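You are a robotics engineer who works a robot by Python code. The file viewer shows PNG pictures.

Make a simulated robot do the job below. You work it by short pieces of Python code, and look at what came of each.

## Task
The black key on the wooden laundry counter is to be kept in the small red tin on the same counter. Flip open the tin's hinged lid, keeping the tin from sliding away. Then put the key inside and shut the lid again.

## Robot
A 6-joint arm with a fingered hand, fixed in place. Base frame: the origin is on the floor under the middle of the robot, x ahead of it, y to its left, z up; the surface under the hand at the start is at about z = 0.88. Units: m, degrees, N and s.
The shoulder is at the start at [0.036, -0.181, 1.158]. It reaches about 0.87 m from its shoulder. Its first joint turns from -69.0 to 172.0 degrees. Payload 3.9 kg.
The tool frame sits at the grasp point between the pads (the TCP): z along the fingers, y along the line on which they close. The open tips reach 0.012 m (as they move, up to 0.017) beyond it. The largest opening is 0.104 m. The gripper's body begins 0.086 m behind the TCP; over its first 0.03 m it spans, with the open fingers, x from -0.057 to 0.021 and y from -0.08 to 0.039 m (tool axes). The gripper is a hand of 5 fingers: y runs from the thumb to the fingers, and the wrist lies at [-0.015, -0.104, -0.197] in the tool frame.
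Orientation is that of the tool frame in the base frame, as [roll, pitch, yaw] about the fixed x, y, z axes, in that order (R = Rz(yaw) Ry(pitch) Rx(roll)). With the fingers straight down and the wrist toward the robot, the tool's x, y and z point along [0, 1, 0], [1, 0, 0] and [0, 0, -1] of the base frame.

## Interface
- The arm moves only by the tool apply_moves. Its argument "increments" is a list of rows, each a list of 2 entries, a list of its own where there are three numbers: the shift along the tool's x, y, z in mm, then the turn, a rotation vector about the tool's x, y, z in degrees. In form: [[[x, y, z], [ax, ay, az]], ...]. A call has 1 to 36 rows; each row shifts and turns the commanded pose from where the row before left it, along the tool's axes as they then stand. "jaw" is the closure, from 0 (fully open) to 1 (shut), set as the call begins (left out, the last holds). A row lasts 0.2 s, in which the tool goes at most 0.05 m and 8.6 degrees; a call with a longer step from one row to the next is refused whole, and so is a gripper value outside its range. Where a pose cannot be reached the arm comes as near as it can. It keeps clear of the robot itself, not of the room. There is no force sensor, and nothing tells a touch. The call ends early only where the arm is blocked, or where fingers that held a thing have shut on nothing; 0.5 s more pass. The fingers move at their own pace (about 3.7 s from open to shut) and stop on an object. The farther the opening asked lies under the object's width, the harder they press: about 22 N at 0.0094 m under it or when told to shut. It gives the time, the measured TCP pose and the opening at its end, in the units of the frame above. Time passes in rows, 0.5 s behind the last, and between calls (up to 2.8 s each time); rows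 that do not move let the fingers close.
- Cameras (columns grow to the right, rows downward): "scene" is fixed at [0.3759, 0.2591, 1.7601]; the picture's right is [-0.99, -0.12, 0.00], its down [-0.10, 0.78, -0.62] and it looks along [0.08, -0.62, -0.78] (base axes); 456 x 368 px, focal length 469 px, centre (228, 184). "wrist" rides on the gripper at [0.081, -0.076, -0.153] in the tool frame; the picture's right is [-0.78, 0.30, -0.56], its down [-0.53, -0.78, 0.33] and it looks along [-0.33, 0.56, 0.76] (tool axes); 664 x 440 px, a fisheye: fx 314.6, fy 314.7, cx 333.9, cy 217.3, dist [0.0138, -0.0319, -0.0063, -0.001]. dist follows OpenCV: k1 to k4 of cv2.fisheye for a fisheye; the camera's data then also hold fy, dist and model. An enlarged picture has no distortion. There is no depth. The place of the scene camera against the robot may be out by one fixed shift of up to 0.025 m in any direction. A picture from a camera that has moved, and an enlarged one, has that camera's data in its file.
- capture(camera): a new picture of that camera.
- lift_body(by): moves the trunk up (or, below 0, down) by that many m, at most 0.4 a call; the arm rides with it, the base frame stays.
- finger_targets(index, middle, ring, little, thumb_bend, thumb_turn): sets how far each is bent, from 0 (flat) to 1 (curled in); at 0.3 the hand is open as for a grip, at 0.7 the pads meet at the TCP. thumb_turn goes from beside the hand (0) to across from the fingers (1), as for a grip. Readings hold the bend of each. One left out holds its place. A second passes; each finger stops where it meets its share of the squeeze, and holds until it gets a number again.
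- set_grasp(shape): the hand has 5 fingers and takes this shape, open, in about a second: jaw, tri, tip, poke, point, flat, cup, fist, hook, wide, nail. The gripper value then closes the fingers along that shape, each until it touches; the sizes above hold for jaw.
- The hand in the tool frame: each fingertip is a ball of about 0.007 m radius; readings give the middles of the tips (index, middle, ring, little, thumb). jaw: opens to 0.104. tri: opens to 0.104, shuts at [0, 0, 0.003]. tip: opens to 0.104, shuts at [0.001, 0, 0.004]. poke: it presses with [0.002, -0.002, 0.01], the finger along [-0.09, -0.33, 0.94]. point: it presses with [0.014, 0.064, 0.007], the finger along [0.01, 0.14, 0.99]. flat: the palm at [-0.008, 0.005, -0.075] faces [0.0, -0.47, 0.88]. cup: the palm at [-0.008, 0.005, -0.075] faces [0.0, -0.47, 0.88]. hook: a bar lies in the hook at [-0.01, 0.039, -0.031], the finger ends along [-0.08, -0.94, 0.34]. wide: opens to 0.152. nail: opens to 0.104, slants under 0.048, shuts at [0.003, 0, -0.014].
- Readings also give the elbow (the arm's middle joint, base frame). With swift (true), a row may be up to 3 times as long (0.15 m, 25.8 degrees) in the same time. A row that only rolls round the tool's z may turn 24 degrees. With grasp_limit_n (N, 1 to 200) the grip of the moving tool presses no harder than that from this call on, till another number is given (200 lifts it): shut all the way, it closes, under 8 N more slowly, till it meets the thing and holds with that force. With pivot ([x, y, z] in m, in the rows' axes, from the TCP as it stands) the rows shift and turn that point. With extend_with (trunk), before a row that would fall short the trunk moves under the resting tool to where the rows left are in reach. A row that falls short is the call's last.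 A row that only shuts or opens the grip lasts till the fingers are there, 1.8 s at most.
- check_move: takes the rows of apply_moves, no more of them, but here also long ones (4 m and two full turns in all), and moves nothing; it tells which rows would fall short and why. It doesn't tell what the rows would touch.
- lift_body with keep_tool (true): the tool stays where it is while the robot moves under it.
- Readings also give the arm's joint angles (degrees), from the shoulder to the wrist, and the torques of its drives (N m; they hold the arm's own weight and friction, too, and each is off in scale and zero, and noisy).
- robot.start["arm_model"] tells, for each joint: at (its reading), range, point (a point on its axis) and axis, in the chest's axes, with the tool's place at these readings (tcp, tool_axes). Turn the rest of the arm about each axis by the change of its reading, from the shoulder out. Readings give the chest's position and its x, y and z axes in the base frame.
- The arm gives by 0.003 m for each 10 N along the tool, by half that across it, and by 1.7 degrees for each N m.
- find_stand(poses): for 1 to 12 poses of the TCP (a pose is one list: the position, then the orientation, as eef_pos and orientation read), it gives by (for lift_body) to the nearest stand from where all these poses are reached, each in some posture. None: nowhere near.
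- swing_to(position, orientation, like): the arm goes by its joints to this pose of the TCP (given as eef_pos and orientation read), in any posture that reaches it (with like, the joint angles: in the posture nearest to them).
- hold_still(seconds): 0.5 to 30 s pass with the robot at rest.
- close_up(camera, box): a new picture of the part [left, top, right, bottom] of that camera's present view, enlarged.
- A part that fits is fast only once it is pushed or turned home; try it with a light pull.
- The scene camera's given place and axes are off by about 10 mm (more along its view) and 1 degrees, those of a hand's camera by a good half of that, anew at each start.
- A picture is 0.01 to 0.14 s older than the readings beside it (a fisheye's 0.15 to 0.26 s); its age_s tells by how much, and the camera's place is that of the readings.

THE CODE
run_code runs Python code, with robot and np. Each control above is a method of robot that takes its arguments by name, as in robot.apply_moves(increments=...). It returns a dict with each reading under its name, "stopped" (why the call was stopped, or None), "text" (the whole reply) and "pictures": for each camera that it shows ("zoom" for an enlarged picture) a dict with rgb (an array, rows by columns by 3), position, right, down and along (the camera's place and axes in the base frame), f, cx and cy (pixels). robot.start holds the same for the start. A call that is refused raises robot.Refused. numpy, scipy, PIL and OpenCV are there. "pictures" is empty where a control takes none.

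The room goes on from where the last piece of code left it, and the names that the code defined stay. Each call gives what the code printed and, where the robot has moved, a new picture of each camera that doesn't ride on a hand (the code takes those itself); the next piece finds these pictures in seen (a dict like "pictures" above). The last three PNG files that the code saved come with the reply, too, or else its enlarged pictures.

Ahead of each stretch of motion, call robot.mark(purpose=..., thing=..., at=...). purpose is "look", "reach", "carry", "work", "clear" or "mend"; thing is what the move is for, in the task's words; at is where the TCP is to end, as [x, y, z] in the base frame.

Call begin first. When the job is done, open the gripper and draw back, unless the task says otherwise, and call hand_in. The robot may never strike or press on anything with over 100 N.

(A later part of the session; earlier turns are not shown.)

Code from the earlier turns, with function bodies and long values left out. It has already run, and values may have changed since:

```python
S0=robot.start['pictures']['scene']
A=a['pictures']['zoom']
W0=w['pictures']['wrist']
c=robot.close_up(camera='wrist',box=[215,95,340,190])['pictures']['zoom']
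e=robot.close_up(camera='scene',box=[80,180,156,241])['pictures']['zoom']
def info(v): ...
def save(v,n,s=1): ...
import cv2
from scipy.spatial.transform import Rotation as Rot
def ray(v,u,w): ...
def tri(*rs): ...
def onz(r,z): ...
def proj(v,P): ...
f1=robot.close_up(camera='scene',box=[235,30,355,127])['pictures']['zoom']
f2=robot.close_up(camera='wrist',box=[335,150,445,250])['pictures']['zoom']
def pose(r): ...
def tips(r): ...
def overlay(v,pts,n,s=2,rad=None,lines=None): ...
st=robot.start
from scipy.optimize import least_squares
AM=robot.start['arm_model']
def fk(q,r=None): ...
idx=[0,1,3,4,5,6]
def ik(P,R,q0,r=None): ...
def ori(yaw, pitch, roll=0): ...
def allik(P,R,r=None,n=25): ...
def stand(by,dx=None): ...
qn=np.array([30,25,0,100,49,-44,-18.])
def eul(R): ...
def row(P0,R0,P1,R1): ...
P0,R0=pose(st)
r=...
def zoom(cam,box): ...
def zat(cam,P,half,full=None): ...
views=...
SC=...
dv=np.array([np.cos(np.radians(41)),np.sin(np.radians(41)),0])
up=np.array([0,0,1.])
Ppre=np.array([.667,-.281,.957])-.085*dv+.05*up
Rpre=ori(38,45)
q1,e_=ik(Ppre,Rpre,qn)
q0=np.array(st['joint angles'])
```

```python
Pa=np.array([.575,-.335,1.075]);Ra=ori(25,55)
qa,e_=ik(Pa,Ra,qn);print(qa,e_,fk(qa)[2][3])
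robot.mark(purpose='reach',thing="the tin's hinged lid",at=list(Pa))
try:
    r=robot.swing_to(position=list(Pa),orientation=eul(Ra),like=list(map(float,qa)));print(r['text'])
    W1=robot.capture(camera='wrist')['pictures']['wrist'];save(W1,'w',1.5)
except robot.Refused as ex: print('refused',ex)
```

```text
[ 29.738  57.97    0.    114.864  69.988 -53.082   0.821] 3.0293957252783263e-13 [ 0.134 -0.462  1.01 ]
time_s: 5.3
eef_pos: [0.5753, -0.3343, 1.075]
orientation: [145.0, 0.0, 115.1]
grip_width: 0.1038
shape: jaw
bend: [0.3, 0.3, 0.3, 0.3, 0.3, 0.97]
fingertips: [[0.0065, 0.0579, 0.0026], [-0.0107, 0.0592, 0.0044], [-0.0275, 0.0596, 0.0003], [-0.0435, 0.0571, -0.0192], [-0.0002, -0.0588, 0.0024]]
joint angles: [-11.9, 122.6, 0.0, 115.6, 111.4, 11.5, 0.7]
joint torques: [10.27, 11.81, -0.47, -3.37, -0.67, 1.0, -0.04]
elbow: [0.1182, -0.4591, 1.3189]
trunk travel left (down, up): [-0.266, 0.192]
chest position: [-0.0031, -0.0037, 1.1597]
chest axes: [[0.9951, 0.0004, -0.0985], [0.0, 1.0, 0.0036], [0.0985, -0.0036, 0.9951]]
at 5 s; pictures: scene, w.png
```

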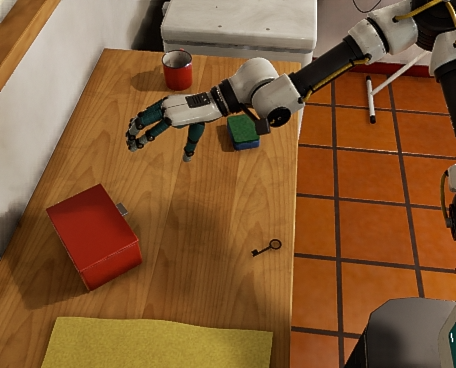

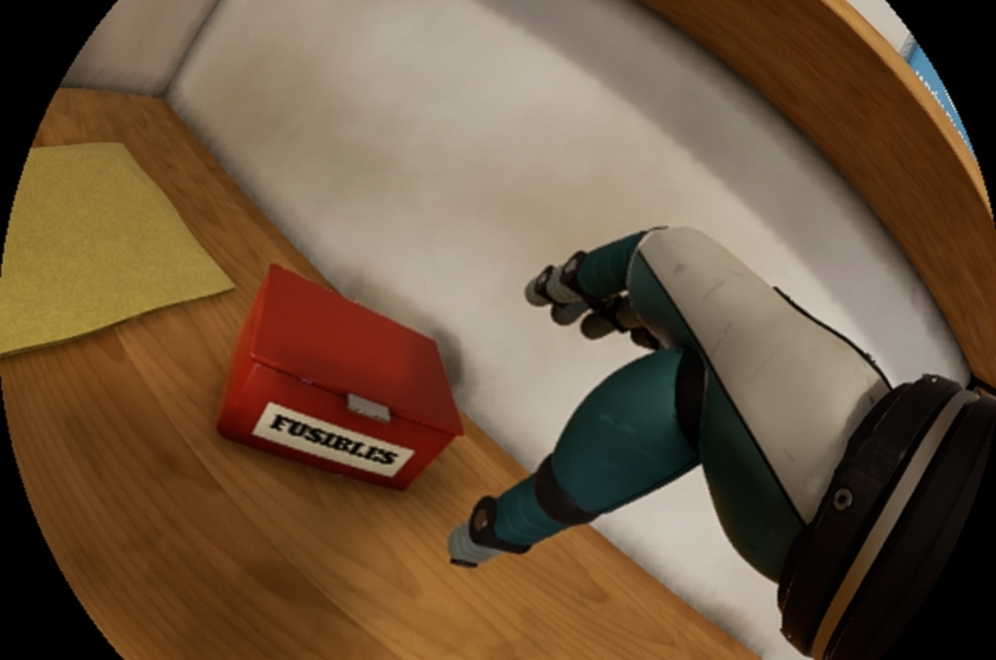

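```python
r1=r;S1=robot.capture(camera='scene')['pictures']['scene']
W1=robot.capture(camera='wrist')['pictures']['wrist'];print(info(W1))
c1=zoom('wrist',[140,165,315,335]);save(c1,'c',2);print(info(c1))
views[1]={'r':r1,'w':[zat('wrist',[x,y,.877],70,W1) for x,y in ((.55,-.3),(.55,-.1),(.65,-.42),(.75,-.05),(.5,-.2))]}
h1=zoom('scene',[115,85,215,166]);overlay(h1,tips(r1),'f1',2.5,.007)
print(fk(r1['joint angles'],r1)[0])
```

```text
{'position': array([ 0.404, -0.324,  1.157]), 'right': array([ 0.262, -0.734,  0.627]), 'down': array([-0.175, -0.675, -0.717]), 'along': array([ 0.949,  0.078, -0.305]), 'f': 314.6, 'cx': 333.9, 'cy': 217.3, 'fy': 314.7, 'dist': array([ 0.014, -0.032, -0.006, -0.001]), 'model': 'fisheye', 'age_s': 0.164}
{'position': array([ 0.404, -0.324,  1.157]), 'right': array([ 0.262, -0.734,  0.627]), 'down': array([-0.175, -0.675, -0.717]), 'along': array([ 0.949,  0.078, -0.305]), 'f': 957.6, 'cx': 721.6, 'cy': 205.2, 'age_s': 0.164}
[ 0.575 -0.331  1.077]
at 5 s; pictures: c.png, f1.png
```

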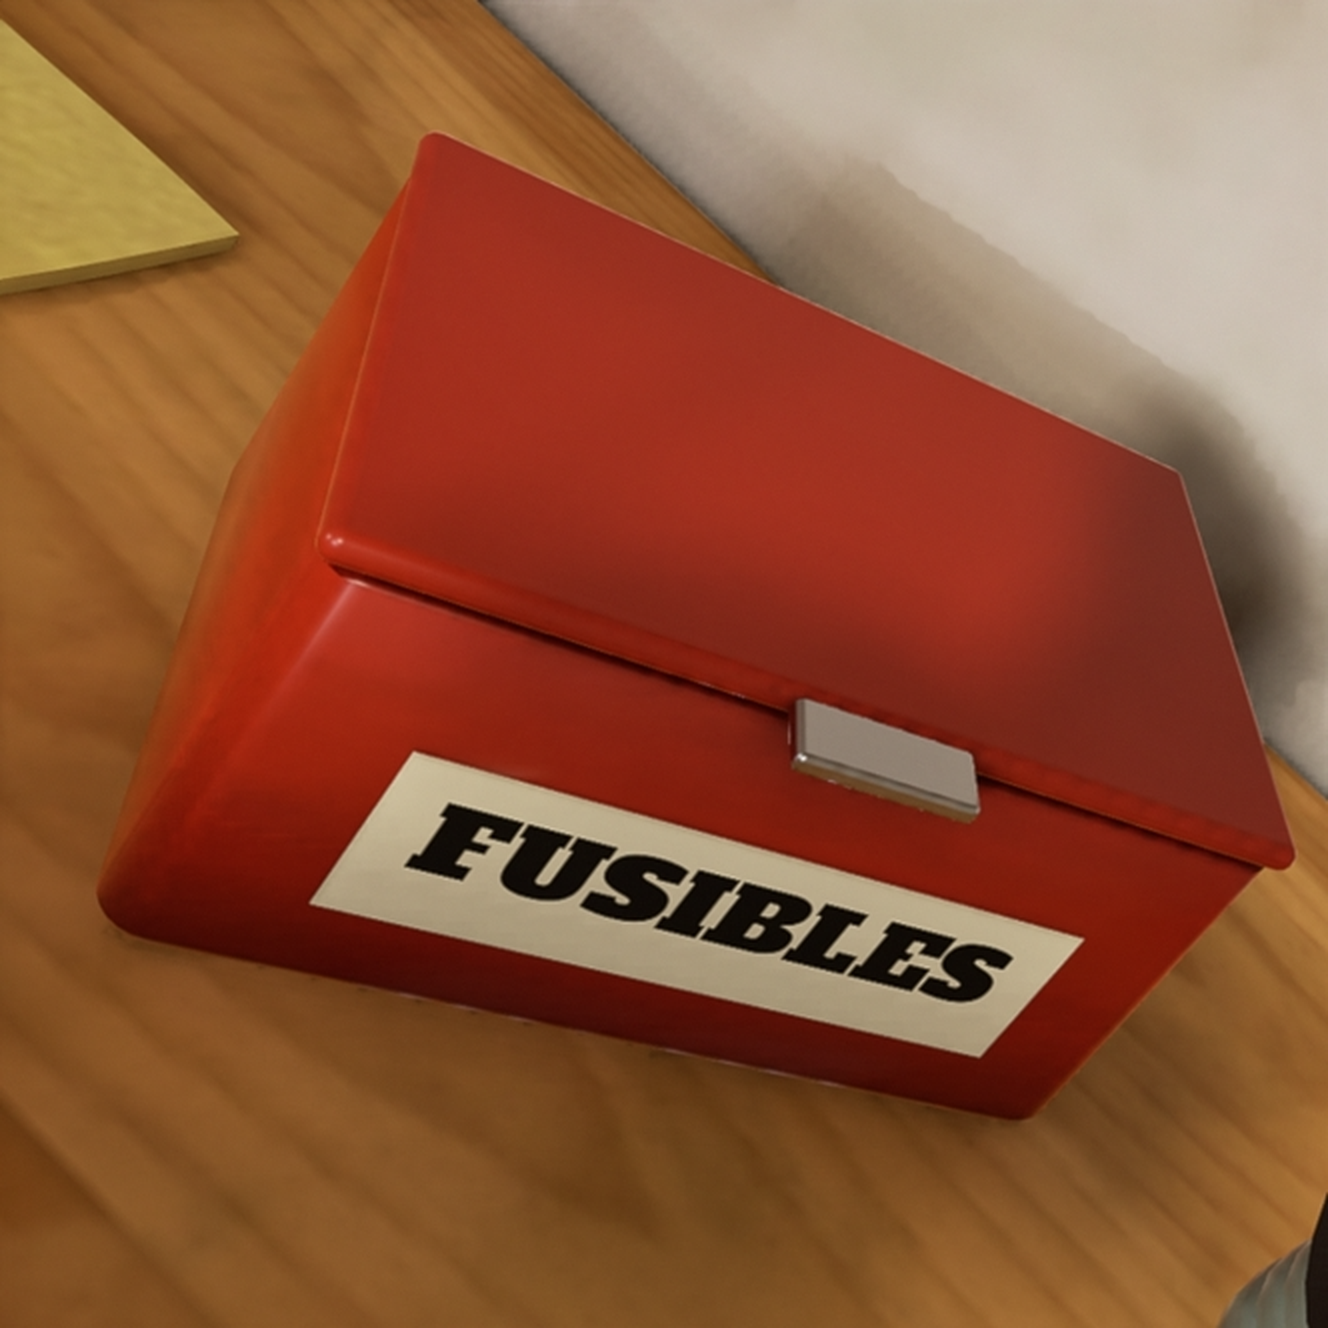

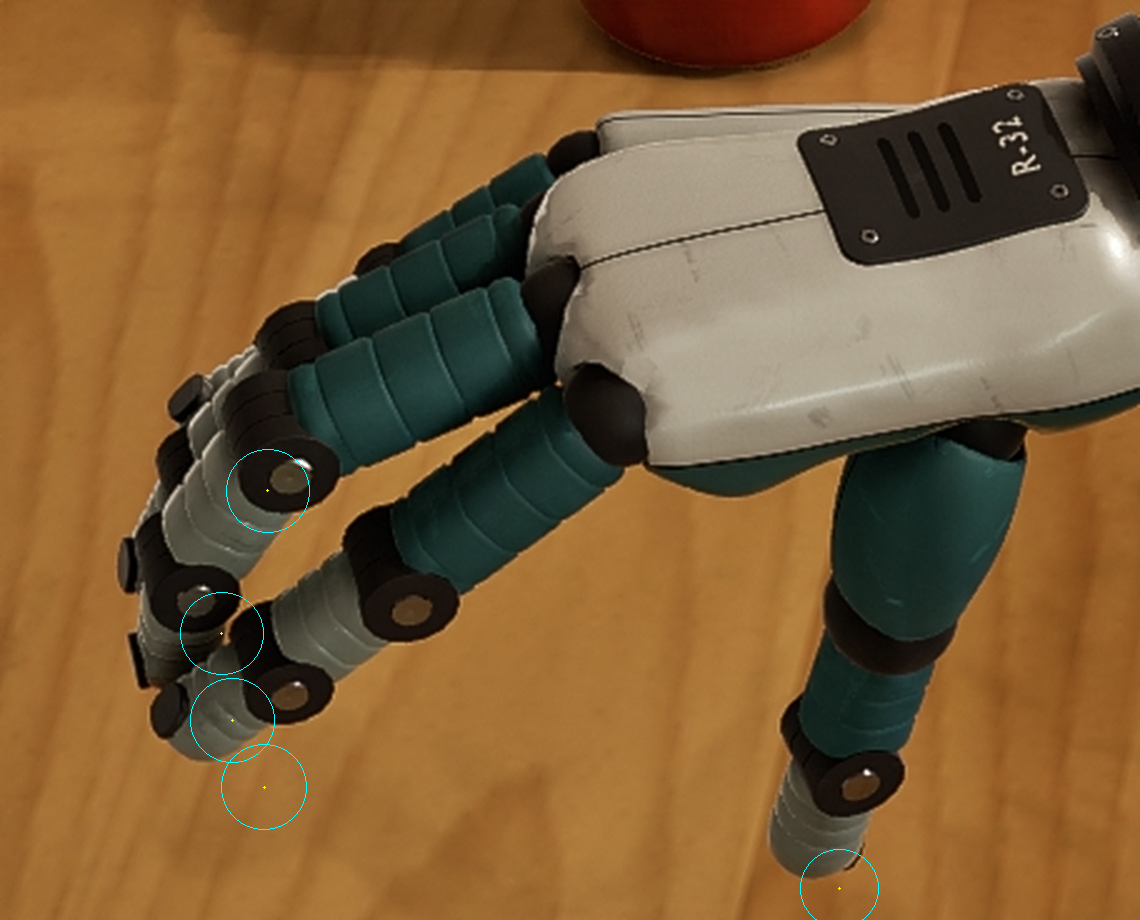

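```python
def ortho(v,z,x0=.28,x1=.92,y0=-.8,y1=.1,res=.0005):
    xs=np.arange(x0,x1,res);ys=np.arange(y0,y1,res);X,Y=np.meshgrid(xs,ys)
    Q=np.stack([X,Y,np.full_like(X,z)],-1)-v['position'];dz=Q@v['along']
    U=(v['cx']+v['f']*(Q@v['right'])/dz-.5).astype(np.float32);V=(v['cy']+v['f']*(Q@v['down'])/dz-.5).astype(np.float32)
    H,Wd=v['rgb'].shape[:2];m=(dz>0)&(U>1)&(V>1)&(U<Wd-2)&(V<H-2)
    return cv2.remap(v['rgb'],U,V,cv2.INTER_CUBIC),m
def mosaic(vs,z):
    acc=None
    for v in vs:
        im,m=ortho(v,z)
        if acc is None: acc=np.zeros(im.shape);n=np.zeros(m.shape)
        acc+=im*m[...,None];n+=m
    return (acc/np.maximum(n,1)[...,None]).astype(np.uint8),n>0
mS=mosaic(SC,.877);m0=mosaic(views[0]['w'],.877);m1=mosaic(views[1]['w']+[c1],.877)
save(np.hstack([mS[0],m0[0],m1[0]]),'o',.45)
```

```text
at 5 s; pictures: o.png
```

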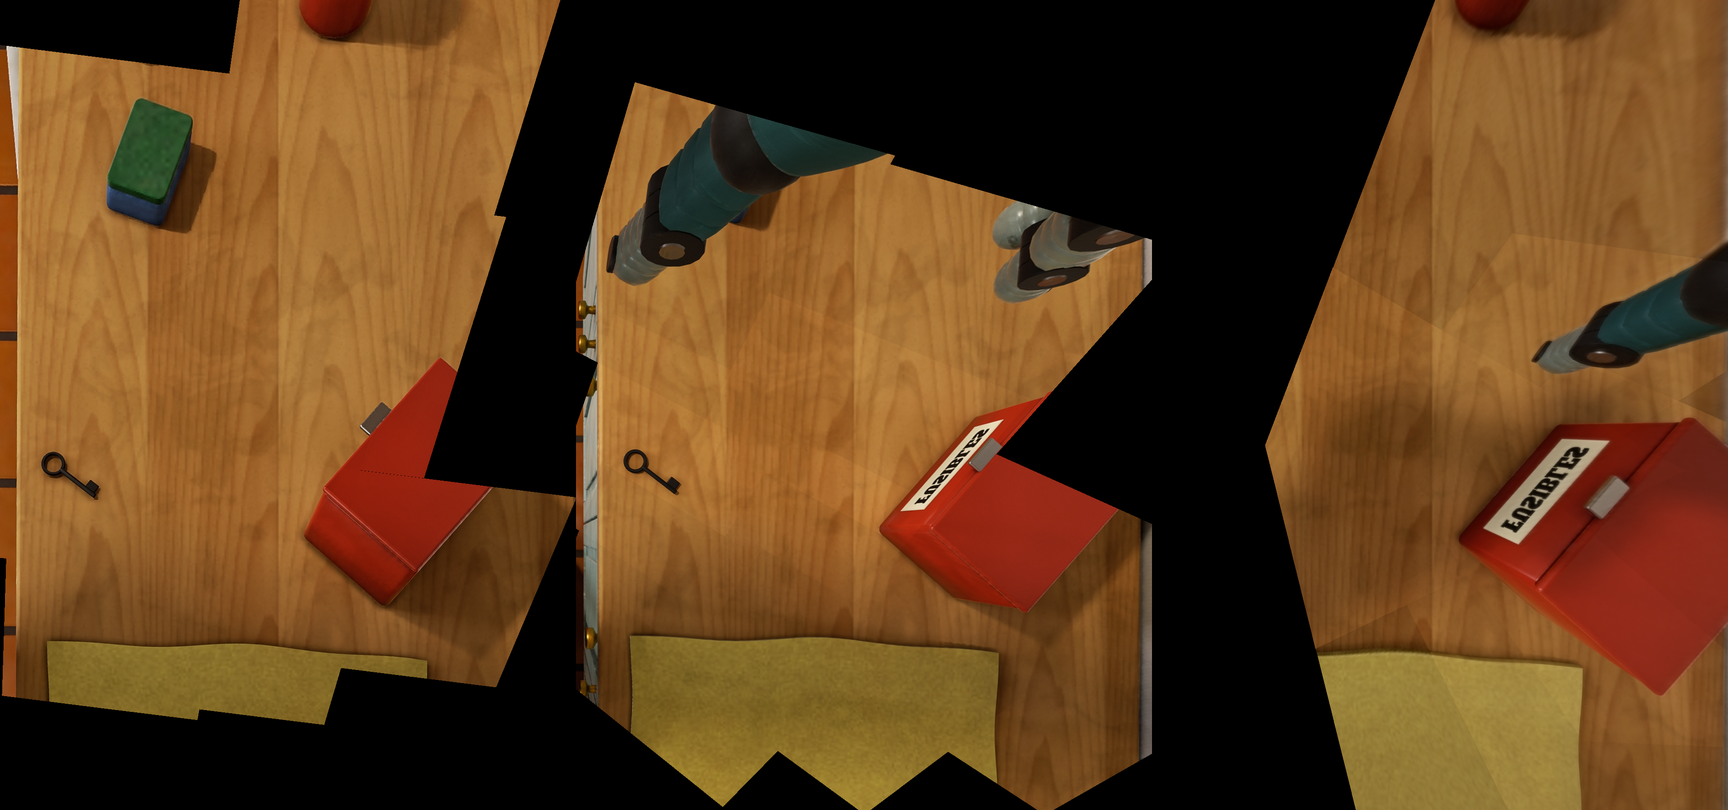

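```python
def prep(m):
    im,ok=m;f=im.astype(np.float32)+1
    gr=f[...,1]/f[...,0];br=f[...,2]/f[...,0]
    wood=ok&(gr>.45)&(gr<.76)&(br<.45)&(f[...,0]>50)
    g=np.log(f.sum(-1));g=cv2.GaussianBlur(g,(0,0),1.8)-cv2.GaussianBlur(g,(0,0),8)
    return g,cv2.erode(wood.astype(np.uint8),np.ones((25,25)))>0
def match(ma,mb,z,h=55,S=44,thr=.7):
    ga,wa=prep(ma);gb,wb=prep(mb);gb=gb*wb;out=[]
    for y in range(h+S,ga.shape[0]-h-S,60):
        for x in range(h+S,ga.shape[1]-h-S,60):
            if not wa[y-h:y+h,x-h:x+h].all() or wb[y-h:y+h,x-h:x+h].mean()<.95: continue
            R_=cv2.matchTemplate(gb[y-h-S:y+h+S,x-h-S:x+h+S],ga[y-h:y+h,x-h:x+h],cv2.TM_CCOEFF_NORMED)
            j,i=np.unravel_index(R_.argmax(),R_.shape)
            if R_[j,i]<thr or min(i,j)<8 or max(i,j)>2*S-8: continue
            if max(R_[j-8,i-3:i+4].max(),R_[j+8,i-3:i+4].max())>R_[j,i]-.05: continue
            sx=(R_[j,i-1]-R_[j,i+1])/(2*(R_[j,i-1]-2*R_[j,i]+R_[j,i+1]));sy=(R_[j-1,i]-R_[j+1,i])/(2*(R_[j-1,i]-2*R_[j,i]+R_[j+1,i]))
            pa=np.array([.28+x*.0005,-.8+y*.0005,z]);out.append((pa,pa+np.array([i+sx-S,j+sy-S,0])*.0005))
    return out
def cray(v,u,w):  # ray in the camera's own axes
    return np.array([v['right'],v['down'],v['along']])@ray(v,u,w)[1]
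def cray3(v,P):
    q=np.array([v['right'],v['down'],v['along']])@(P-v['position']);return q/np.linalg.norm(q)
def isS(v): return np.allclose(v['position'],S0['position'])
def campose(v,x):
    Rc=np.array([v['right'],v['down'],v['along']]).T;k=x[0:6] if isS(v) else x[6:12]
    return np.array(v['position'])+Rc@k[:3],Rc@Rot.from_rotvec(k[3:]).as_matrix()
def cal(v):
    o,Rc=campose(v,X);u=dict(v);u.update(position=o,right=Rc[:,0],down=Rc[:,1],along=Rc[:,2]);return u
PL=[]
for va,ma,vb,mb in ((S0,mS,W0,m0),(S0,mS,W1,m1),(W0,m0,W1,m1)):
    M=match(ma,mb,.877);print(len(M))
    PL.append((va,np.array([cray3(va,p) for p,_ in M]),vb,np.array([cray3(vb,p) for _,p in M])))
PT={'L1':[(c,512/2,950.5/2),(c1,414/2,751/2)],'L2':[(c,1017/2,944/2),(c1,1084/2,939/2)],'L3':[(c,946/2,1015/2),(c1,980/2,1057/2)],'L4':[(c,451/2,1030/2),(c1,309/2,904/2)],
'tabO-':[(e,495/2,269/2),(c,931/2,929/2),(c1,981/2,808/2)],'tabO+':[(e,579/2,393/2),(c,794/2,933/2),(c1,796/2,759/2)],'tabI-':[(e,427/2,301/2),(c,915/2,874/2),(c1,974/2,753/2)],'tabI+':[(e,509/2,428/2),(c,779/2,875/2),(c1,800/2,698/2)]}
# fingertip centres as seen
FT=[(f1,165/2,497/2,tips(st)[0]),(f1,789/2,518/2,tips(st)[4]),(h1,207/2.5,721/2.5,tips(r1)[0]),(h1,812/2.5,835/2.5,tips(r1)[4]),
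(f2,178/1.3,408/1.3,tips(st)[0]),(f2,303/1.3,507/1.3,tips(st)[1]),(f2,453/1.3,578/1.3,tips(st)[2])]
def resid(x,verbose=False):
    out=[x[0:3]/.012,x[3:6]/np.radians(1),x[6:9]/.005,x[9:12]/np.radians(.6)]
    for va,ra,vb,rb in PL:
        ps=[]
        for v,rr in ((va,ra),(vb,rb)):
            o,Rc=campose(v,x);D=rr@Rc.T;ps.append(o+D*((x[12]-o[2])/D[:,2])[:,None])
        dd=(ps[0]-ps[1])[:,:2];out.append((dd/[.001,.002]).ravel())
        if verbose: print('plane',dd.mean(0)*1000,dd.std(0)*1000)
    for k,obs in PT.items():
        rs=[]
        for v,u,w_ in obs:
            o,Rc=campose(v,x);rs.append((o,Rc@cray(v,u,w_)))
        P,er=tri(*rs)
        for o,D in rs: out.append(np.cross(P-o,D)/.0004)
        if verbose: print(k,P.round(4).tolist(),er)
    for v,u,w_,P in FT:
        o,Rc=campose(v,x);D=Rc@cray(v,u,w_);er=np.cross(P-o,D);out.append(er/.001)
        if verbose: print('tip',np.cross(er,D)*1000)
    return np.concatenate(out)
X=least_squares(resid,np.r_[np.zeros(12),.877],loss='soft_l1',x_scale=.01).x
print(X[:3]*1000,np.degrees(X[3:6]),X[6:9]*1000,np.degrees(X[9:12]),X[12]);resid(X,True);
```

```text
124
133
87
[ 7.513 21.949 32.884] [ 0.949 -0.304 -0.202] [-4.691  4.775 -2.202] [ 0.555 -0.444 -0.073] 0.8819785941204934
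plane [0.095 0.005] [0.341 0.247]
plane [-0.07  -0.021] [0.24 0.54]
plane [ 0.075 -0.103] [0.584 0.408]
L1 [0.6188, -0.221, 0.935] [0.0004, 0.0004]
L2 [0.6982, -0.3095, 0.9351] [0.0005, 0.0005]
L3 [0.698, -0.3099, 0.9009] [0.0007, 0.0007]
L4 [0.6188, -0.2212, 0.9] [0.0004, 0.0004]
tabO- [0.6582, -0.2851, 0.9683] [0.0003, 0.0006, 0.0003]
tabO+ [0.6375, -0.2622, 0.967] [0.0002, 0.0006, 0.0007]
tabI- [0.6676, -0.2769, 0.9683] [0.0002, 0.0005, 0.0003]
tabI+ [0.6472, -0.2539, 0.9674] [0.0002, 0.0004, 0.0002]
tip [-0.478  0.725 -0.902]
tip [-0.817 -0.101  0.289]
tip [0.375 0.031 0.123]
tip [-0.199 -0.758  0.631]
tip [0.042 0.018 0.03 ]
tip [-0.166 -0.244 -0.004]
tip [ 0.088  0.116 -0.002]
at 5 s; pictures: none, as the robot has not moved
```

```python
cp_={'F-':[(A,230,37),(c,1187/2,872/2),(c1,1297/2,852/2)],'F+':[(A,338,198),(c,438/2,873/2),(c1,322/2,537/2)],'B+':[(A,171,289),(c,294/2,310/2),(c1,428/2,129/2)],'B-':[(A,74,110),(c,1036/2,399/2),(c1,1181/2,471/2)]}
CN={}
for k,obs in cp_.items():
    CN[k],er=tri(*[ray(cal(v),u,w_) for v,u,w_ in obs]);print(k,CN[k].round(4).tolist(),er)
dv=np.array([np.cos(np.radians(41.8)),np.sin(np.radians(41.8)),0]);lv=np.cross(up,dv)
O=np.array([.6585,-.2653,0])
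for k in CN: print(k,(CN[k]-O)@dv,(CN[k]-O)@lv)
def jac(q,r):
    p,R,_=fk(q,r);J=[]
    for i in idx:
        qq=np.array(q,float);qq[i]+=.1;p2,R2,_=fk(qq,r);J.append(np.r_[(p2-p)/.3,Rot.from_matrix(R2@R.T).as_rotvec()]/np.radians(.1))
    return np.array(J).T
def interp(P0,R0,P1,R1,n):
    rv=Rot.from_matrix(R0.T@R1).as_rotvec()
    return [(P0+(np.array(P1)-P0)*s,R0@Rot.from_rotvec(rv*s).as_matrix()) for s in np.linspace(0,1,n+1)[1:]]
def track(path,r,every=3):
    q=np.array(r['joint angles'])
    for i,(P,R) in enumerate(path):
        q,e_=ik(P,R,q,r)
        if i%every==every-1 or i==len(path)-1: print('  ',i,q.round(0),round(e_,1),'det %.2f'%np.linalg.det(jac(q,r)),fk(q,r)[2][3])
print(np.linalg.det(jac(r1['joint angles'],r1)),np.linalg.det(jac(qa,r1)),np.linalg.det(jac(st['joint angles'],r1)))
Hh=O+dv*.119+up*.963
def lidpt(th,rad,off=0): 
    t=np.radians(th);return Hh+rad*(-dv*np.cos(t)+up*np.sin(t))+off*(dv*np.sin(t)+up*np.cos(t))
P1,R1=pose(r1)
for (y0,p0),(y1,p1) in (((41,45),(41,65)),((30,45),(30,65)),((25,45),(20,60))):
    print(y0,p0,y1,p1)
    path=interp(P1,R1,lidpt(0,.13),ori(y0,p0),12)+[(lidpt(t,.13),ori(y0+(y1-y0)*t/105,p0+(p1-p0)*t/105)) for t in np.arange(7,106,7)]
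    track(path,r1)
```

```text
F- [0.7137, -0.3274, 0.9694] [0.0002, 0.0008, 0.0006]
F+ [0.6003, -0.2017, 0.9677] [0.0004, 0.0003, 0.0003]
B+ [0.6897, -0.1222, 0.9673] [0.0005, 0.0009, 0.0004]
B- [0.8028, -0.249, 0.9688] [0.0001, 0.0007, 0.0006]
F- -0.00030232235669182814 -0.08309309386032349
F+ -0.001028361349290587 0.08616964785894017
B+ 0.11859563489798829 0.0858631229670826
B- 0.11844726885450822 -0.08399297936842949
-0.12916005521892682 -0.352093552081551 -0.8590743229252452
41 45 41 65
   2 [-24. 127.   0. 111.  99.  26.  12.] 0.0 det -0.26 [ 0.161 -0.445  1.315]
   5 [-35. 134.   0. 106.  97.  40.  16.] 0.0 det -0.48 [ 0.21  -0.42   1.311]
   8 [-46. 140.   0.  99.  97.  51.  18.] 0.0 det -0.72 [ 0.255 -0.392  1.292]
   11 [-56. 146.   0.  90.  98.  61.  21.] 0.0 det -0.95 [ 0.293 -0.366  1.261]
   14 [-48. 146.   0.  92.  94.  53.  27.] 0.0 det -0.85 [ 0.275 -0.366  1.297]
   17 [-43. 147.   0.  90.  86.  48.  38.] 14.9 det -0.81 [ 0.265 -0.362  1.317]
   20 [-41. 147.   0.  87.  79.  47.  46.] 50.8 det -0.81 [ 0.258 -0.362  1.327]
   23 [-40. 147.   0.  86.  76.  48.  50.] 96.7 det -0.82 [ 0.255 -0.362  1.331]
   26 [-40. 147.   0.  85.  75.  48.  51.] 145.3 det -0.83 [ 0.256 -0.362  1.329]
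30 45 30 65
   2 [-23. 129.   0. 113. 109.  26.   5.] 0.0 det -0.28 [ 0.163 -0.438  1.325]
   5 [-33. 136.   0. 110. 112.  39.   6.] 0.0 det -0.47 [ 0.211 -0.41   1.324]
   8 [-43. 143.   0. 105. 115.  50.   7.] 0.0 det -0.67 [ 0.255 -0.38   1.31 ]
   11 [-51. 147.   0.  99. 113.  58.  10.] 8.8 det -0.85 [ 0.286 -0.362  1.283]
   14 [-43. 147.   0. 101. 110.  49.  15.] 9.7 det -0.75 [ 0.265 -0.362  1.317]
   17 [-39. 147.   0.  97.  99.  43.  29.] 27.5 det -0.70 [ 0.253 -0.362  1.334]
   20 [-38. 147.   0.  92.  86.  42.  43.] 59.4 det -0.71 [ 0.249 -0.362  1.338]
   23 [-38. 147.   0.  89.  80.  43.  51.] 102.4 det -0.74 [ 0.249 -0.362  1.338]
   26 [-39. 147.   0.  87.  77.  44.  54.] 149.5 det -0.76 [ 0.252 -0.362  1.334]
25 45 20 60
   2 [-23. 130.   0. 114. 114.  26.   1.] 0.0 det -0.29 [ 0.164 -0.435  1.329]
   5 [-33. 138.   0. 111. 118.  39.   2.] 0.0 det -0.47 [ 0.213 -0.403  1.33 ]
   8 [-42. 145.   0. 107. 122.  50.   3.] 0.0 det -0.66 [ 0.258 -0.37   1.317]
   11 [-50. 147.   0. 102. 119.  58.   7.] 16.6 det -0.81 [ 0.282 -0.362  1.289]
   14 [-42. 147.   0. 104. 118.  49.  10.] 19.2 det -0.72 [ 0.261 -0.362  1.322]
   17 [-37. 147.   0. 101. 109.  43.  21.] 37.7 det -0.68 [ 0.248 -0.362  1.339]
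   20 [-36. 147.   0.  96.  97.  41.  36.] 68.7 det -0.69 [ 0.244 -0.362  1.344]
   23 [-37. 147.   0.  92.  88.  41.  46.] 109.4 det -0.71 [ 0.245 -0.362  1.342]
   26 [-38. 147.   0.  89.  84.  43.  51.] 154.6 det -0.74 [ 0.249 -0.362  1.337]
at 5 s; pictures: none, as the robot has not moved
```

```python
Pb=O-dv*.085+up*1.03;Rb=ori(33,48)
qb,e_=ik(Pb,Rb,qn,r1);print(Pb,qb,e_)
for q in allik(Pb,Rb,r1): print(q.round(0))
q0=np.array(r1['joint angles'])
for s in np.linspace(0,1,11):
    p,R,pts=fk(q0+(qb-q0)*s,r1);print(round(s,1),p,R[:,2],pts[3],pts[6])
rb=dict(r1);rb['joint angles']=qb
for (y0,p0),(y1,p1) in (((38,42),(35,60)),((33,42),(30,60))):
    path=interp(Pb,Rb,lidpt(0,.13),ori(y0,p0),6)+[(lidpt(t,.13),ori(y0+(y1-y0)*t/105,p0+(p1-p0)*t/105)) for t in np.arange(7,120,7)]
    track(path,rb)
```

```text
[ 0.595 -0.322  1.03 ] [ 26.852  53.886   0.    107.525  84.609 -44.629 -20.453] 5.768014312286946e-13
[ 30.  50.   0.  83. -78.  49. 129.]
[ 27.  54.   0. 108.  85. -45. -20.]
[ -34.  132.    0.   83. -111.  -43. -130.]
[-30. 125.   0. 108.  90.  35.  16.]
0.0 [ 0.575 -0.331  1.077] [ 0.52   0.239 -0.82 ] [ 0.119 -0.46   1.318] [ 0.449 -0.406  1.162]
0.1 [ 0.571 -0.351  1.079] [ 0.537  0.233 -0.811] [ 0.1   -0.48   1.289] [ 0.442 -0.424  1.162]
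0.2 [ 0.567 -0.366  1.079] [ 0.551  0.232 -0.801] [ 0.084 -0.495  1.257] [ 0.436 -0.439  1.159]
0.3 [ 0.564 -0.378  1.075] [ 0.562  0.234 -0.793] [ 0.073 -0.505  1.222] [ 0.432 -0.451  1.153]
0.4 [ 0.563 -0.385  1.069] [ 0.571  0.241 -0.785] [ 0.068 -0.511  1.185] [ 0.43  -0.459  1.146]
0.5 [ 0.563 -0.388  1.062] [ 0.576  0.252 -0.777] [ 0.067 -0.512  1.147] [ 0.431 -0.463  1.136]
0.6 [ 0.566 -0.385  1.054] [ 0.579  0.267 -0.77 ] [ 0.071 -0.509  1.11 ] [ 0.434 -0.463  1.126]
0.7 [ 0.571 -0.377  1.046] [ 0.579  0.287 -0.763] [ 0.081 -0.5    1.074] [ 0.44  -0.459  1.117]
0.8 [ 0.578 -0.364  1.039] [ 0.576  0.31  -0.756] [ 0.095 -0.487  1.041] [ 0.449 -0.45   1.108]
0.9 [ 0.586 -0.345  1.033] [ 0.57   0.336 -0.75 ] [ 0.113 -0.47   1.011] [ 0.46  -0.437  1.101]
1.0 [ 0.595 -0.322  1.03 ] [ 0.561  0.364 -0.743] [ 0.135 -0.449  0.986] [ 0.473 -0.419  1.096]
   2 [ 30.  43.   0. 101.  84. -47. -31.] 0.0 det -0.62 [ 0.163 -0.408  0.949]
   5 [ 33.  35.   0.  93.  87. -49. -43.] 0.0 det -0.79 [ 0.188 -0.371  0.93 ]
   8 [ 39.  33.   0.  95.  77. -56. -32.] 0.0 det -0.87 [ 0.214 -0.363  0.942]
   11 [ 48.  27.   0.  93.  66. -66. -26.] 0.0 det -1.02 [ 0.257 -0.333  0.96 ]
   14 [ 58.  20.   0.  87.  56. -73. -25.] 0.0 det -1.20 [ 0.301 -0.292  0.988]
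   17 [ 66.  12.   0.  76.  47. -75. -27.] 0.0 det -1.32 [ 0.334 -0.25   1.025]
   20 [ 74.   6.   0.  61.  40. -72. -30.] 0.0 det -1.27 [ 0.354 -0.216  1.065]
   22 [ 80.   3.   0.  48.  37. -68. -33.] 0.0 det -1.03 [ 0.363 -0.198  1.095]
   2 [ 29.  43.   0. 103.  79. -46. -27.] 0.0 det -0.59 [ 0.159 -0.405  0.944]
   5 [ 30.  34.   0.  97.  78. -45. -35.] 0.0 det -0.72 [ 0.179 -0.364  0.919]
   8 [ 37.  32.   0. 100.  68. -53. -25.] 0.0 det -0.82 [ 0.208 -0.355  0.931]
   11 [ 46.  26.   0.  97.  59. -64. -20.] 0.0 det -0.98 [ 0.253 -0.325  0.949]
   14 [ 56.  18.   0.  90.  49. -72. -20.] 0.0 det -1.18 [ 0.298 -0.282  0.978]
   17 [ 64.  10.   0.  79.  41. -74. -22.] 0.0 det -1.33 [ 0.331 -0.24   1.014]
   20 [ 72.   4.   0.  65.  34. -71. -25.] 0.0 det -1.32 [ 0.351 -0.206  1.052]
   22 [ 77.   1.   0.  54.  30. -67. -27.] 0.0 det -1.16 [ 0.36  -0.189  1.079]
at 5 s; pictures: none, as the robot has not moved
```

```python
robot.mark(purpose='reach',thing="the tin's hinged lid",at=list(Pb))
try:
    r=r2=robot.swing_to(position=list(Pb),orientation=eul(Rb),like=list(map(float,qb)));print(r['text'])
    W2=robot.capture(camera='wrist')['pictures']['wrist'];save(W2,'w',1.5)
    c2=zat('wrist',O+up*.94+dv*.02,100,W2);save(c2,'c',2)
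    views[2]={'r':r2,'w':[zat('wrist',[x,y,.877],70,W2) for x,y in ((.58,-.3),(.58,-.1),(.75,-.05),(.55,-.2))]}
except robot.Refused as ex: print('refused',ex)
```

```text
time_s: 6.6
eef_pos: [0.5951, -0.3211, 1.0308]
orientation: [138.2, -0.1, 123.3]
grip_width: 0.1038
shape: jaw
bend: [0.3, 0.3, 0.3, 0.3, 0.3, 0.97]
fingertips: [[0.0065, 0.0579, 0.0026], [-0.0107, 0.0592, 0.0044], [-0.0275, 0.0596, 0.0003], [-0.0435, 0.0571, -0.0192], [-0.0002, -0.0588, 0.0024]]
joint angles: [-29.5, 125.2, 0.0, 108.4, 90.1, 34.4, 15.4]
joint torques: [11.79, 9.53, -0.56, -3.33, -0.26, 1.15, -0.04]
elbow: [0.17, -0.4489, 1.2959]
trunk travel left (down, up): [-0.266, 0.192]
chest position: [-0.0029, -0.0041, 1.1611]
chest axes: [[0.9951, 0.0003, -0.099], [0.0001, 1.0, 0.0037], [0.099, -0.0037, 0.9951]]
at 7 s; pictures: scene, w.png, c.png
```

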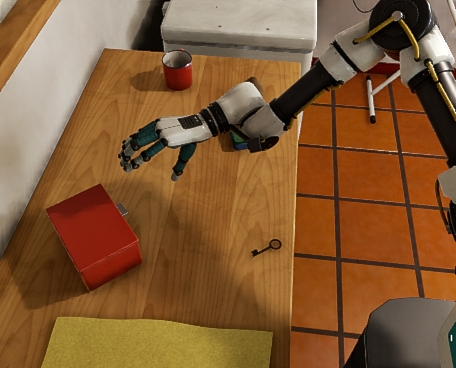

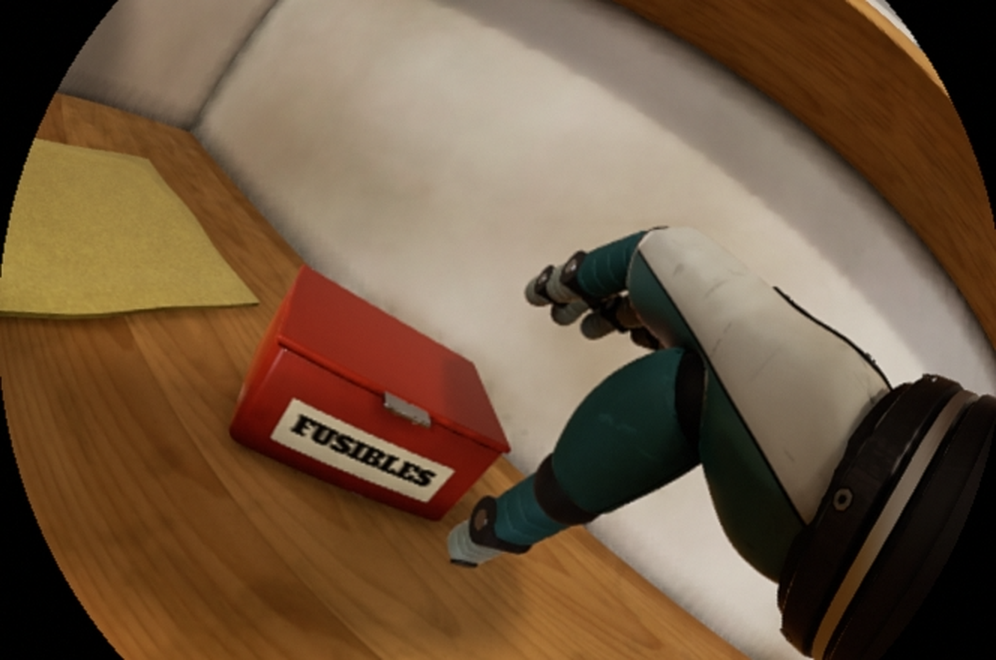

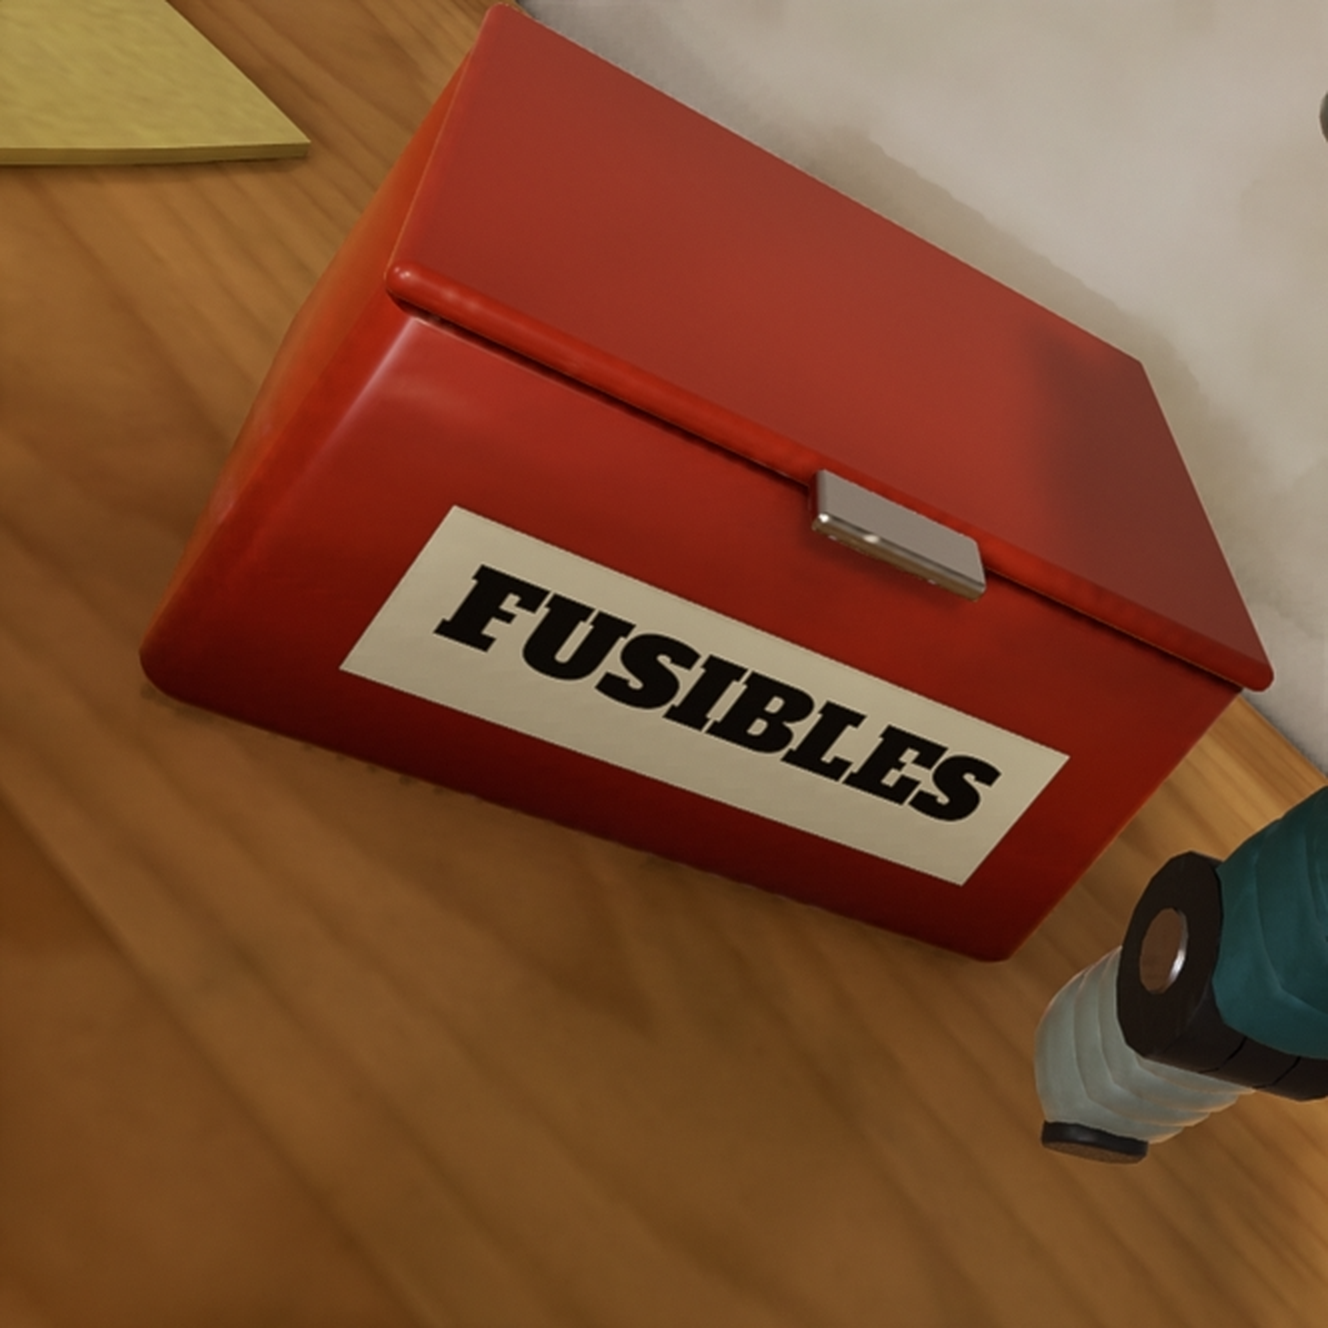

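```python
P2,R2=pose(r2);q0=np.array(r2['joint angles'])
Pc=O-dv*.05+up*.975;Rc_=ori(38,42);qc,e_=ik(Pc,Rc_,qn,r2);print(qc)
for s in np.linspace(0,1,21):
    q=q0+(qc-q0)*s;p,R,pts=fk(q,r2);J=jac(q,r2);print(round(s,2),q.round(0),p,R[:,2],'det %.3f'%np.linalg.det(J),np.linalg.svd(J)[1][-1].round(3))
def rows_of(path,P0,R0):
    out=[]
    for P,R in path: out.append(row(P0,R0,P,R));P0,R0=np.array(P),R
    return out
offs=P2-fk(q0,r2)[0]
path=[(fk(q0+(qc-q0)*s,r2)[0]+offs,Rot.from_matrix(fk(q0+(qc-q0)*s,r2)[1]).as_matrix()) for s in np.linspace(0,1,17)[1:]]
arc=[(lidpt(t,.125),ori(38-3*t/105,42+18*t/105)) for t in np.arange(0,120,10)]
print(robot.check_move(increments=rows_of(path+arc,P2,R2))['text'])
print(robot.check_move(increments=rows_of(arc,P2,R2))['text'])
```

```text
[ 28.112  43.896   0.     97.185  95.13  -45.114 -42.141]
0.0 [-30. 125.   0. 108.  90.  34.  15.] [ 0.594 -0.318  1.032] [ 0.557  0.363 -0.747] det -0.335 0.199
0.05 [-27. 121.   0. 108.  90.  30.  13.] [ 0.595 -0.345  1.039] [ 0.595  0.313 -0.74 ] det -0.272 0.177
0.1 [-24. 117.   0. 107.  91.  26.  10.] [ 0.595 -0.37   1.043] [ 0.625  0.267 -0.734] det -0.213 0.155
0.15 [-21. 113.   0. 107.  91.  22.   7.] [ 0.593 -0.393  1.045] [ 0.647  0.226 -0.729] det -0.159 0.132
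0.2 [-18. 109.   0. 106.  91.  18.   4.] [ 0.591 -0.413  1.044] [ 0.662  0.19  -0.725] det -0.110 0.109
0.25 [-15. 105.   0. 106.  91.  15.   1.] [ 0.588 -0.431  1.042] [ 0.672  0.161 -0.723] det -0.070 0.087
0.3 [-12. 101.   0. 105.  92.  11.  -2.] [ 0.585 -0.446  1.038] [ 0.677  0.138 -0.723] det -0.038 0.064
0.35 [ -9.  97.   0. 104.  92.   7.  -5.] [ 0.582 -0.457  1.032] [ 0.678  0.123 -0.724] det -0.015 0.04
0.4 [ -6.  93.   0. 104.  92.   3.  -8.] [ 0.58  -0.465  1.025] [ 0.677  0.115 -0.727] det -0.002 0.016
0.45 [ -4.  89.   0. 103.  92.  -1. -10.] [ 0.578 -0.47   1.017] [ 0.674  0.114 -0.73 ] det -0.001 0.005
0.5 [ -1.  85.   0. 103.  93.  -5. -13.] [ 0.578 -0.471  1.008] [ 0.669  0.121 -0.733] det -0.010 0.028
0.55 [  2.  80.   0. 102.  93.  -9. -16.] [ 0.578 -0.468  0.999] [ 0.663  0.134 -0.736] det -0.030 0.051
0.6 [  5.  76.   0. 102.  93. -13. -19.] [ 0.58  -0.462  0.991] [ 0.657  0.154 -0.738] det -0.062 0.074
0.65 [  8.  72.   0. 101.  93. -17. -22.] [ 0.583 -0.452  0.983] [ 0.65   0.179 -0.739] det -0.104 0.098
0.7 [ 11.  68.   0. 101.  94. -21. -25.] [ 0.587 -0.439  0.976] [ 0.643  0.209 -0.737] det -0.156 0.121
0.75 [ 14.  64.   0. 100.  94. -25. -28.] [ 0.592 -0.422  0.97 ] [ 0.635  0.244 -0.733] det -0.217 0.144
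0.8 [ 17.  60.   0.  99.  94. -29. -31.] [ 0.598 -0.403  0.967] [ 0.627  0.282 -0.726] det -0.286 0.167
0.85 [ 19.  56.   0.  99.  94. -33. -34.] [ 0.604 -0.38   0.965] [ 0.618  0.324 -0.716] det -0.363 0.189
0.9 [ 22.  52.   0.  98.  95. -37. -36.] [ 0.61  -0.355  0.966] [ 0.609  0.367 -0.703] det -0.445 0.212
0.95 [ 25.  48.   0.  98.  95. -41. -39.] [ 0.616 -0.328  0.969] [ 0.598  0.412 -0.688] det -0.531 0.233
1.0 [ 28.  44.   0.  97.  95. -45. -42.] [ 0.621 -0.299  0.975] [ 0.586  0.458 -0.669] det -0.620 0.254
every row is in reach
fingertips at the last pose, as now bent (base frame): [[0.819, -0.125, 1.107], [0.83, -0.138, 1.106], [0.838, -0.153, 1.11], [0.838, -0.172, 1.125], [0.738, -0.188, 1.05]]
would fall short: row 1, 2, 3, 4, 5, 6, 7, 8, 9, 10, 11, 12 (row 1: joint 2 at its end (1 is at the shoulder); short by 0.007 m and 0.0 degrees; another posture of the arm reaches the last pose; with extend_with the robot looks for a place from which the rows are in reach)
fingertips at the last pose, as now bent (base frame): [[0.819, -0.125, 1.107], [0.83, -0.138, 1.106], [0.838, -0.153, 1.11], [0.838, -0.172, 1.125], [0.738, -0.188, 1.05]]
at 7 s; pictures: scene
```

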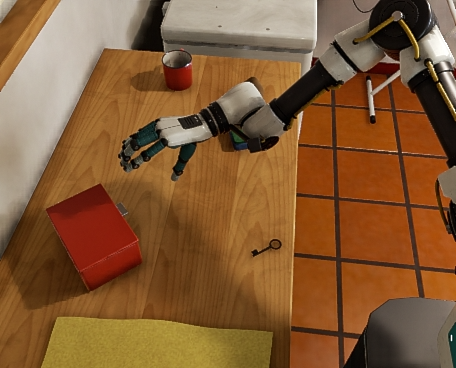

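```python
from scipy.optimize import minimize
AX=[np.array(a)/max(np.linalg.norm(a),1e-9) for a in AM['axis']];PP=np.array(AM['point'])
def rod(a,t):
    K=np.array([[0,-a[2],a[1]],[a[2],0,-a[0]],[-a[1],a[0],0]]);return np.eye(3)+np.sin(t)*K+(1-np.cos(t))*K@K
def fj(q,r):
    Rm=np.array(r['chest axes']).T;t=np.array(r['chest position']);ps=[];as_=[]
    for i in idx:
        ps.append(Rm@PP[i]+t);as_.append(Rm@AX[i]);Ri=rod(AX[i],np.radians(q[i]-AM['at'][i]));t=t+Rm@(PP[i]-Ri@PP[i]);Rm=Rm@Ri
    p=Rm@np.array(AM['tcp'])+t;as_=np.array(as_)
    return p,Rm@np.array(AM['tool_axes']).T,np.c_[np.cross(as_,p-np.array(ps))/.3,as_].T
ss=np.linspace(0,1,25)
def qpath(x,ss=ss):
    Q=q0+np.outer(ss,qc-q0)
    for k in range(3): Q[:,idx]+=np.outer(np.sin(np.pi*(k+1)*ss),x[6*k:6*k+6])
    return Q
def cost(x,smin,verbose=False):
    Q=qpath(x);F=[fj(q,r2) for q in Q];P=np.array([f[0] for f in F])
    sv=np.array([-np.sign(np.linalg.det(f[2]))*np.linalg.svd(f[2],compute_uv=False)[-1] for f in F])
    dp=np.linalg.norm(np.diff(P,axis=0),axis=1);dr=np.array([np.linalg.norm(F[i+1][1]-F[i][1])/1.414 for i in range(len(F)-1)])
    dq=np.radians(np.linalg.norm(np.diff(Q,axis=0),axis=1))
    if verbose:
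        print('len',dp.sum(),'turn',np.degrees(dr.sum()),'smin',sv.min())
        for i in range(0,25,3): print('  ',Q[i].round(0),P[i],F[i][1][:,2],sv[i].round(3))
    return 24*np.sum(dp**2+(.2*dr)**2+(.04*dq)**2)+200*np.sum(np.maximum(smin-sv,0)**2)+100*np.sum(np.maximum(.975-P[:,2],0)**2)+100*np.sum(np.maximum((P-O)@dv+.045,0)**2)
sol={}
for sm in (.04,):
    for sg in (1,-1):
        x0=np.zeros(18);x0[4]=15*sg
        s=minimize(lambda x:cost(x*20,sm),x0/20,method='BFGS',options={'maxiter':40});sol[sm,sg]=s.x*20;print(sm,sg,cost(s.x*20,sm,True))
```

```text
len 0.197715559220972 turn 29.86000848418325 smin 0.03170490461049363
   [-30. 125.   0. 108.  90.  34.  15.] [ 0.594 -0.318  1.032] [ 0.557  0.363 -0.747] 0.199
   [-36. 133.   0. 108. 103.  46.   7.] [ 0.607 -0.3    1.023] [ 0.621  0.374 -0.689] 0.27
   [-34. 129.   0. 112. 106.  44.   1.] [ 0.596 -0.311  1.016] [ 0.645  0.342 -0.683] 0.263
   [-21. 111.   0. 116.  99.  24.  -3.] [ 0.563 -0.331  1.017] [ 0.619  0.327 -0.715] 0.152
   [ -2.  86.   0. 118.  88.  -5.  -8.] [ 0.55  -0.336  1.02 ] [ 0.608  0.313 -0.73 ] 0.032
   [ 15.  63.   0. 114.  81. -31. -14.] [ 0.571 -0.328  1.014] [ 0.594  0.304 -0.745] 0.186
   [ 26.  49.   0. 107.  80. -46. -23.] [ 0.599 -0.307  0.998] [ 0.549  0.353 -0.757] 0.268
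   [ 29.  44.   0. 101.  86. -49. -33.] [ 0.614 -0.294  0.983] [ 0.54   0.419 -0.73 ] 0.28
   [ 28.  44.   0.  97.  95. -45. -42.] [ 0.621 -0.299  0.975] [ 0.586  0.458 -0.669] 0.254
0.04 1 0.11110910623073783
len 0.18422537445317513 turn 32.05076801870375 smin 0.027866954987840156
   [-30. 125.   0. 108.  90.  34.  15.] [ 0.594 -0.318  1.032] [ 0.557  0.363 -0.747] 0.199
   [-21. 124.   0. 118. 113.  26.  -7.] [ 0.572 -0.305  1.036] [ 0.583  0.279 -0.763] 0.183
   [-11. 115.   0. 122. 129.  12. -27.] [ 0.544 -0.31   1.033] [ 0.551  0.245 -0.798] 0.095
   [  1.  98.   0. 118. 133.  -8. -41.] [ 0.532 -0.318  1.035] [ 0.532  0.328 -0.78 ] 0.028
   [ 11.  79.   0. 111. 128. -26. -47.] [ 0.539 -0.32   1.026] [ 0.53   0.437 -0.727] 0.085
   [ 18.  65.   0. 105. 117. -37. -45.] [ 0.559 -0.315  1.007] [ 0.531  0.483 -0.696] 0.175
   [ 22.  56.   0. 103. 107. -41. -42.] [ 0.583 -0.311  0.996] [ 0.552  0.475 -0.685] 0.226
   [ 25.  50.   0. 100.  99. -43. -41.] [ 0.603 -0.308  0.988] [ 0.578  0.458 -0.675] 0.241
   [ 28.  44.   0.  97.  95. -45. -42.] [ 0.621 -0.299  0.975] [ 0.586  0.458 -0.669] 0.254
0.04 -1 0.11159907225402016
at 7 s; pictures: none, as the robot has not moved
```

```python
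for sg in (1,-1):
    s=minimize(lambda x:cost(x*20,.065),sol[.04,sg]/20,method='BFGS',options={'maxiter':60});sol[.065,sg]=s.x*20;print(sg,cost(s.x*20,.065,True))
def on(R): return Rot.from_matrix(R).as_matrix()
def cpath(x,n=18,dp=np.zeros(3),dr=np.zeros(3)):
    s_=np.linspace(0,1,n+1)[1:];out=[]
    for s,q in zip(s_,qpath(x,s_)):
        p,R,_=fj(q,r2);b_=np.sin(np.pi*s)
        out.append((p+offs*(1-s)+dp*b_,on(R)@Rot.from_rotvec(dr*b_).as_matrix()))
    return out
rng=np.random.default_rng(1)
pert=[(np.zeros(3),np.zeros(3))]+[(rng.normal(0,.003,3),rng.normal(0,.012,3)) for _ in range(5)]
for k,x in sol.items():
    print(k,[robot.check_move(increments=rows_of(cpath(x,18,*pp)+arc[::3],P2,R2))['text'][:32] for pp in pert])
```

```text
len 0.3004136509272714 turn 51.984412632802666 smin 0.04114861668365045
   [-30. 125.   0. 108.  90.  34.  15.] [ 0.594 -0.318  1.032] [ 0.557  0.363 -0.747] 0.199
   [-44. 138.   0. 102. 104.  55.  11.] [ 0.631 -0.301  1.01 ] [ 0.633  0.396 -0.665] 0.308
   [-45. 136.   0. 103. 108.  56.   7.] [ 0.625 -0.318  0.996] [ 0.666  0.363 -0.652] 0.317
   [-28. 115.   0. 110. 100.  32.   1.] [ 0.581 -0.367  1.002] [ 0.635  0.298 -0.712] 0.192
   [ -2.  85.   0. 113.  88.  -7.  -6.] [ 0.561 -0.379  1.012] [ 0.613  0.262 -0.746] 0.042
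   [ 23.  58.   0. 107.  80. -42. -17.] [ 0.592 -0.361  1.009] [ 0.558  0.27  -0.785] 0.239
   [ 36.  43.   0.  97.  81. -60. -28.] [ 0.623 -0.319  0.992] [ 0.462  0.362 -0.81 ] 0.324
   [ 36.  40.   0.  93.  87. -58. -36.] [ 0.63  -0.299  0.977] [ 0.474  0.437 -0.764] 0.314
   [ 28.  44.   0.  97.  95. -45. -42.] [ 0.621 -0.299  0.975] [ 0.586  0.458 -0.669] 0.254
1 0.41523092014554214
len 0.2652672294891778 turn 54.50923116969579 smin 0.034049463551545554
   [-30. 125.   0. 108.  90.  34.  15.] [ 0.594 -0.318  1.032] [ 0.557  0.363 -0.747] 0.199
   [-23. 131.   0. 122. 122.  33. -14.] [ 0.567 -0.277  1.033] [ 0.596  0.258 -0.761] 0.241
   [-11. 121.   0. 127. 137.  16. -34.] [ 0.527 -0.277  1.032] [ 0.54   0.226 -0.81 ] 0.114
   [  6.  94.   0. 121. 133. -15. -43.] [ 0.512 -0.279  1.047] [ 0.497  0.389 -0.776] 0.034
   [ 20.  67.   0. 111. 119. -44. -44.] [ 0.528 -0.279  1.028] [ 0.443  0.502 -0.743] 0.166
   [ 28.  53.   0. 103. 108. -56. -42.] [ 0.56  -0.273  1.003] [ 0.412  0.534 -0.738] 0.273
   [ 29.  49.   0.  99. 103. -53. -42.] [ 0.586 -0.288  0.997] [ 0.473  0.514 -0.716] 0.299
   [ 28.  48.   0.  98. 100. -48. -42.] [ 0.606 -0.304  0.993] [ 0.551  0.476 -0.686] 0.27
   [ 28.  44.   0.  97.  95. -45. -42.] [ 0.621 -0.299  0.975] [ 0.586  0.458 -0.669] 0.254
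-1 0.53881979451582
(0.04, 1) ['would fall short: row 19, 20, 21', 'would fall short: row 19, 20, 21', 'would fall short: row 19, 20, 21', 'would fall short: row 19, 20, 21', 'would fall short: row 19, 20, 21', 'would fall short: row 8, 9, 19, ']
(0.04, -1) ['every row is in reach\nfingertips', 'every row is in reach\nfingertips', 'every row is in reach\nfingertips', 'every row is in reach\nfingertips', 'every row is in reach\nfingertips', 'every row is in reach\nfingertips']
(0.065, 1) ['would fall short: row 19, 20, 21', 'would fall short: row 19, 20, 21', 'would fall short: row 19, 20, 21', 'would fall short: row 19, 20, 21', 'would fall short: row 19, 20, 21', 'would fall short: row 8, 9, 19, ']
(0.065, -1) ['every row is in reach\nfingertips', 'every row is in reach\nfingertips', 'every row is in reach\nfingertips', 'every row is in reach\nfingertips', 'every row is in reach\nfingertips', 'every row is in reach\nfingertips']
at 7 s; pictures: scene
```

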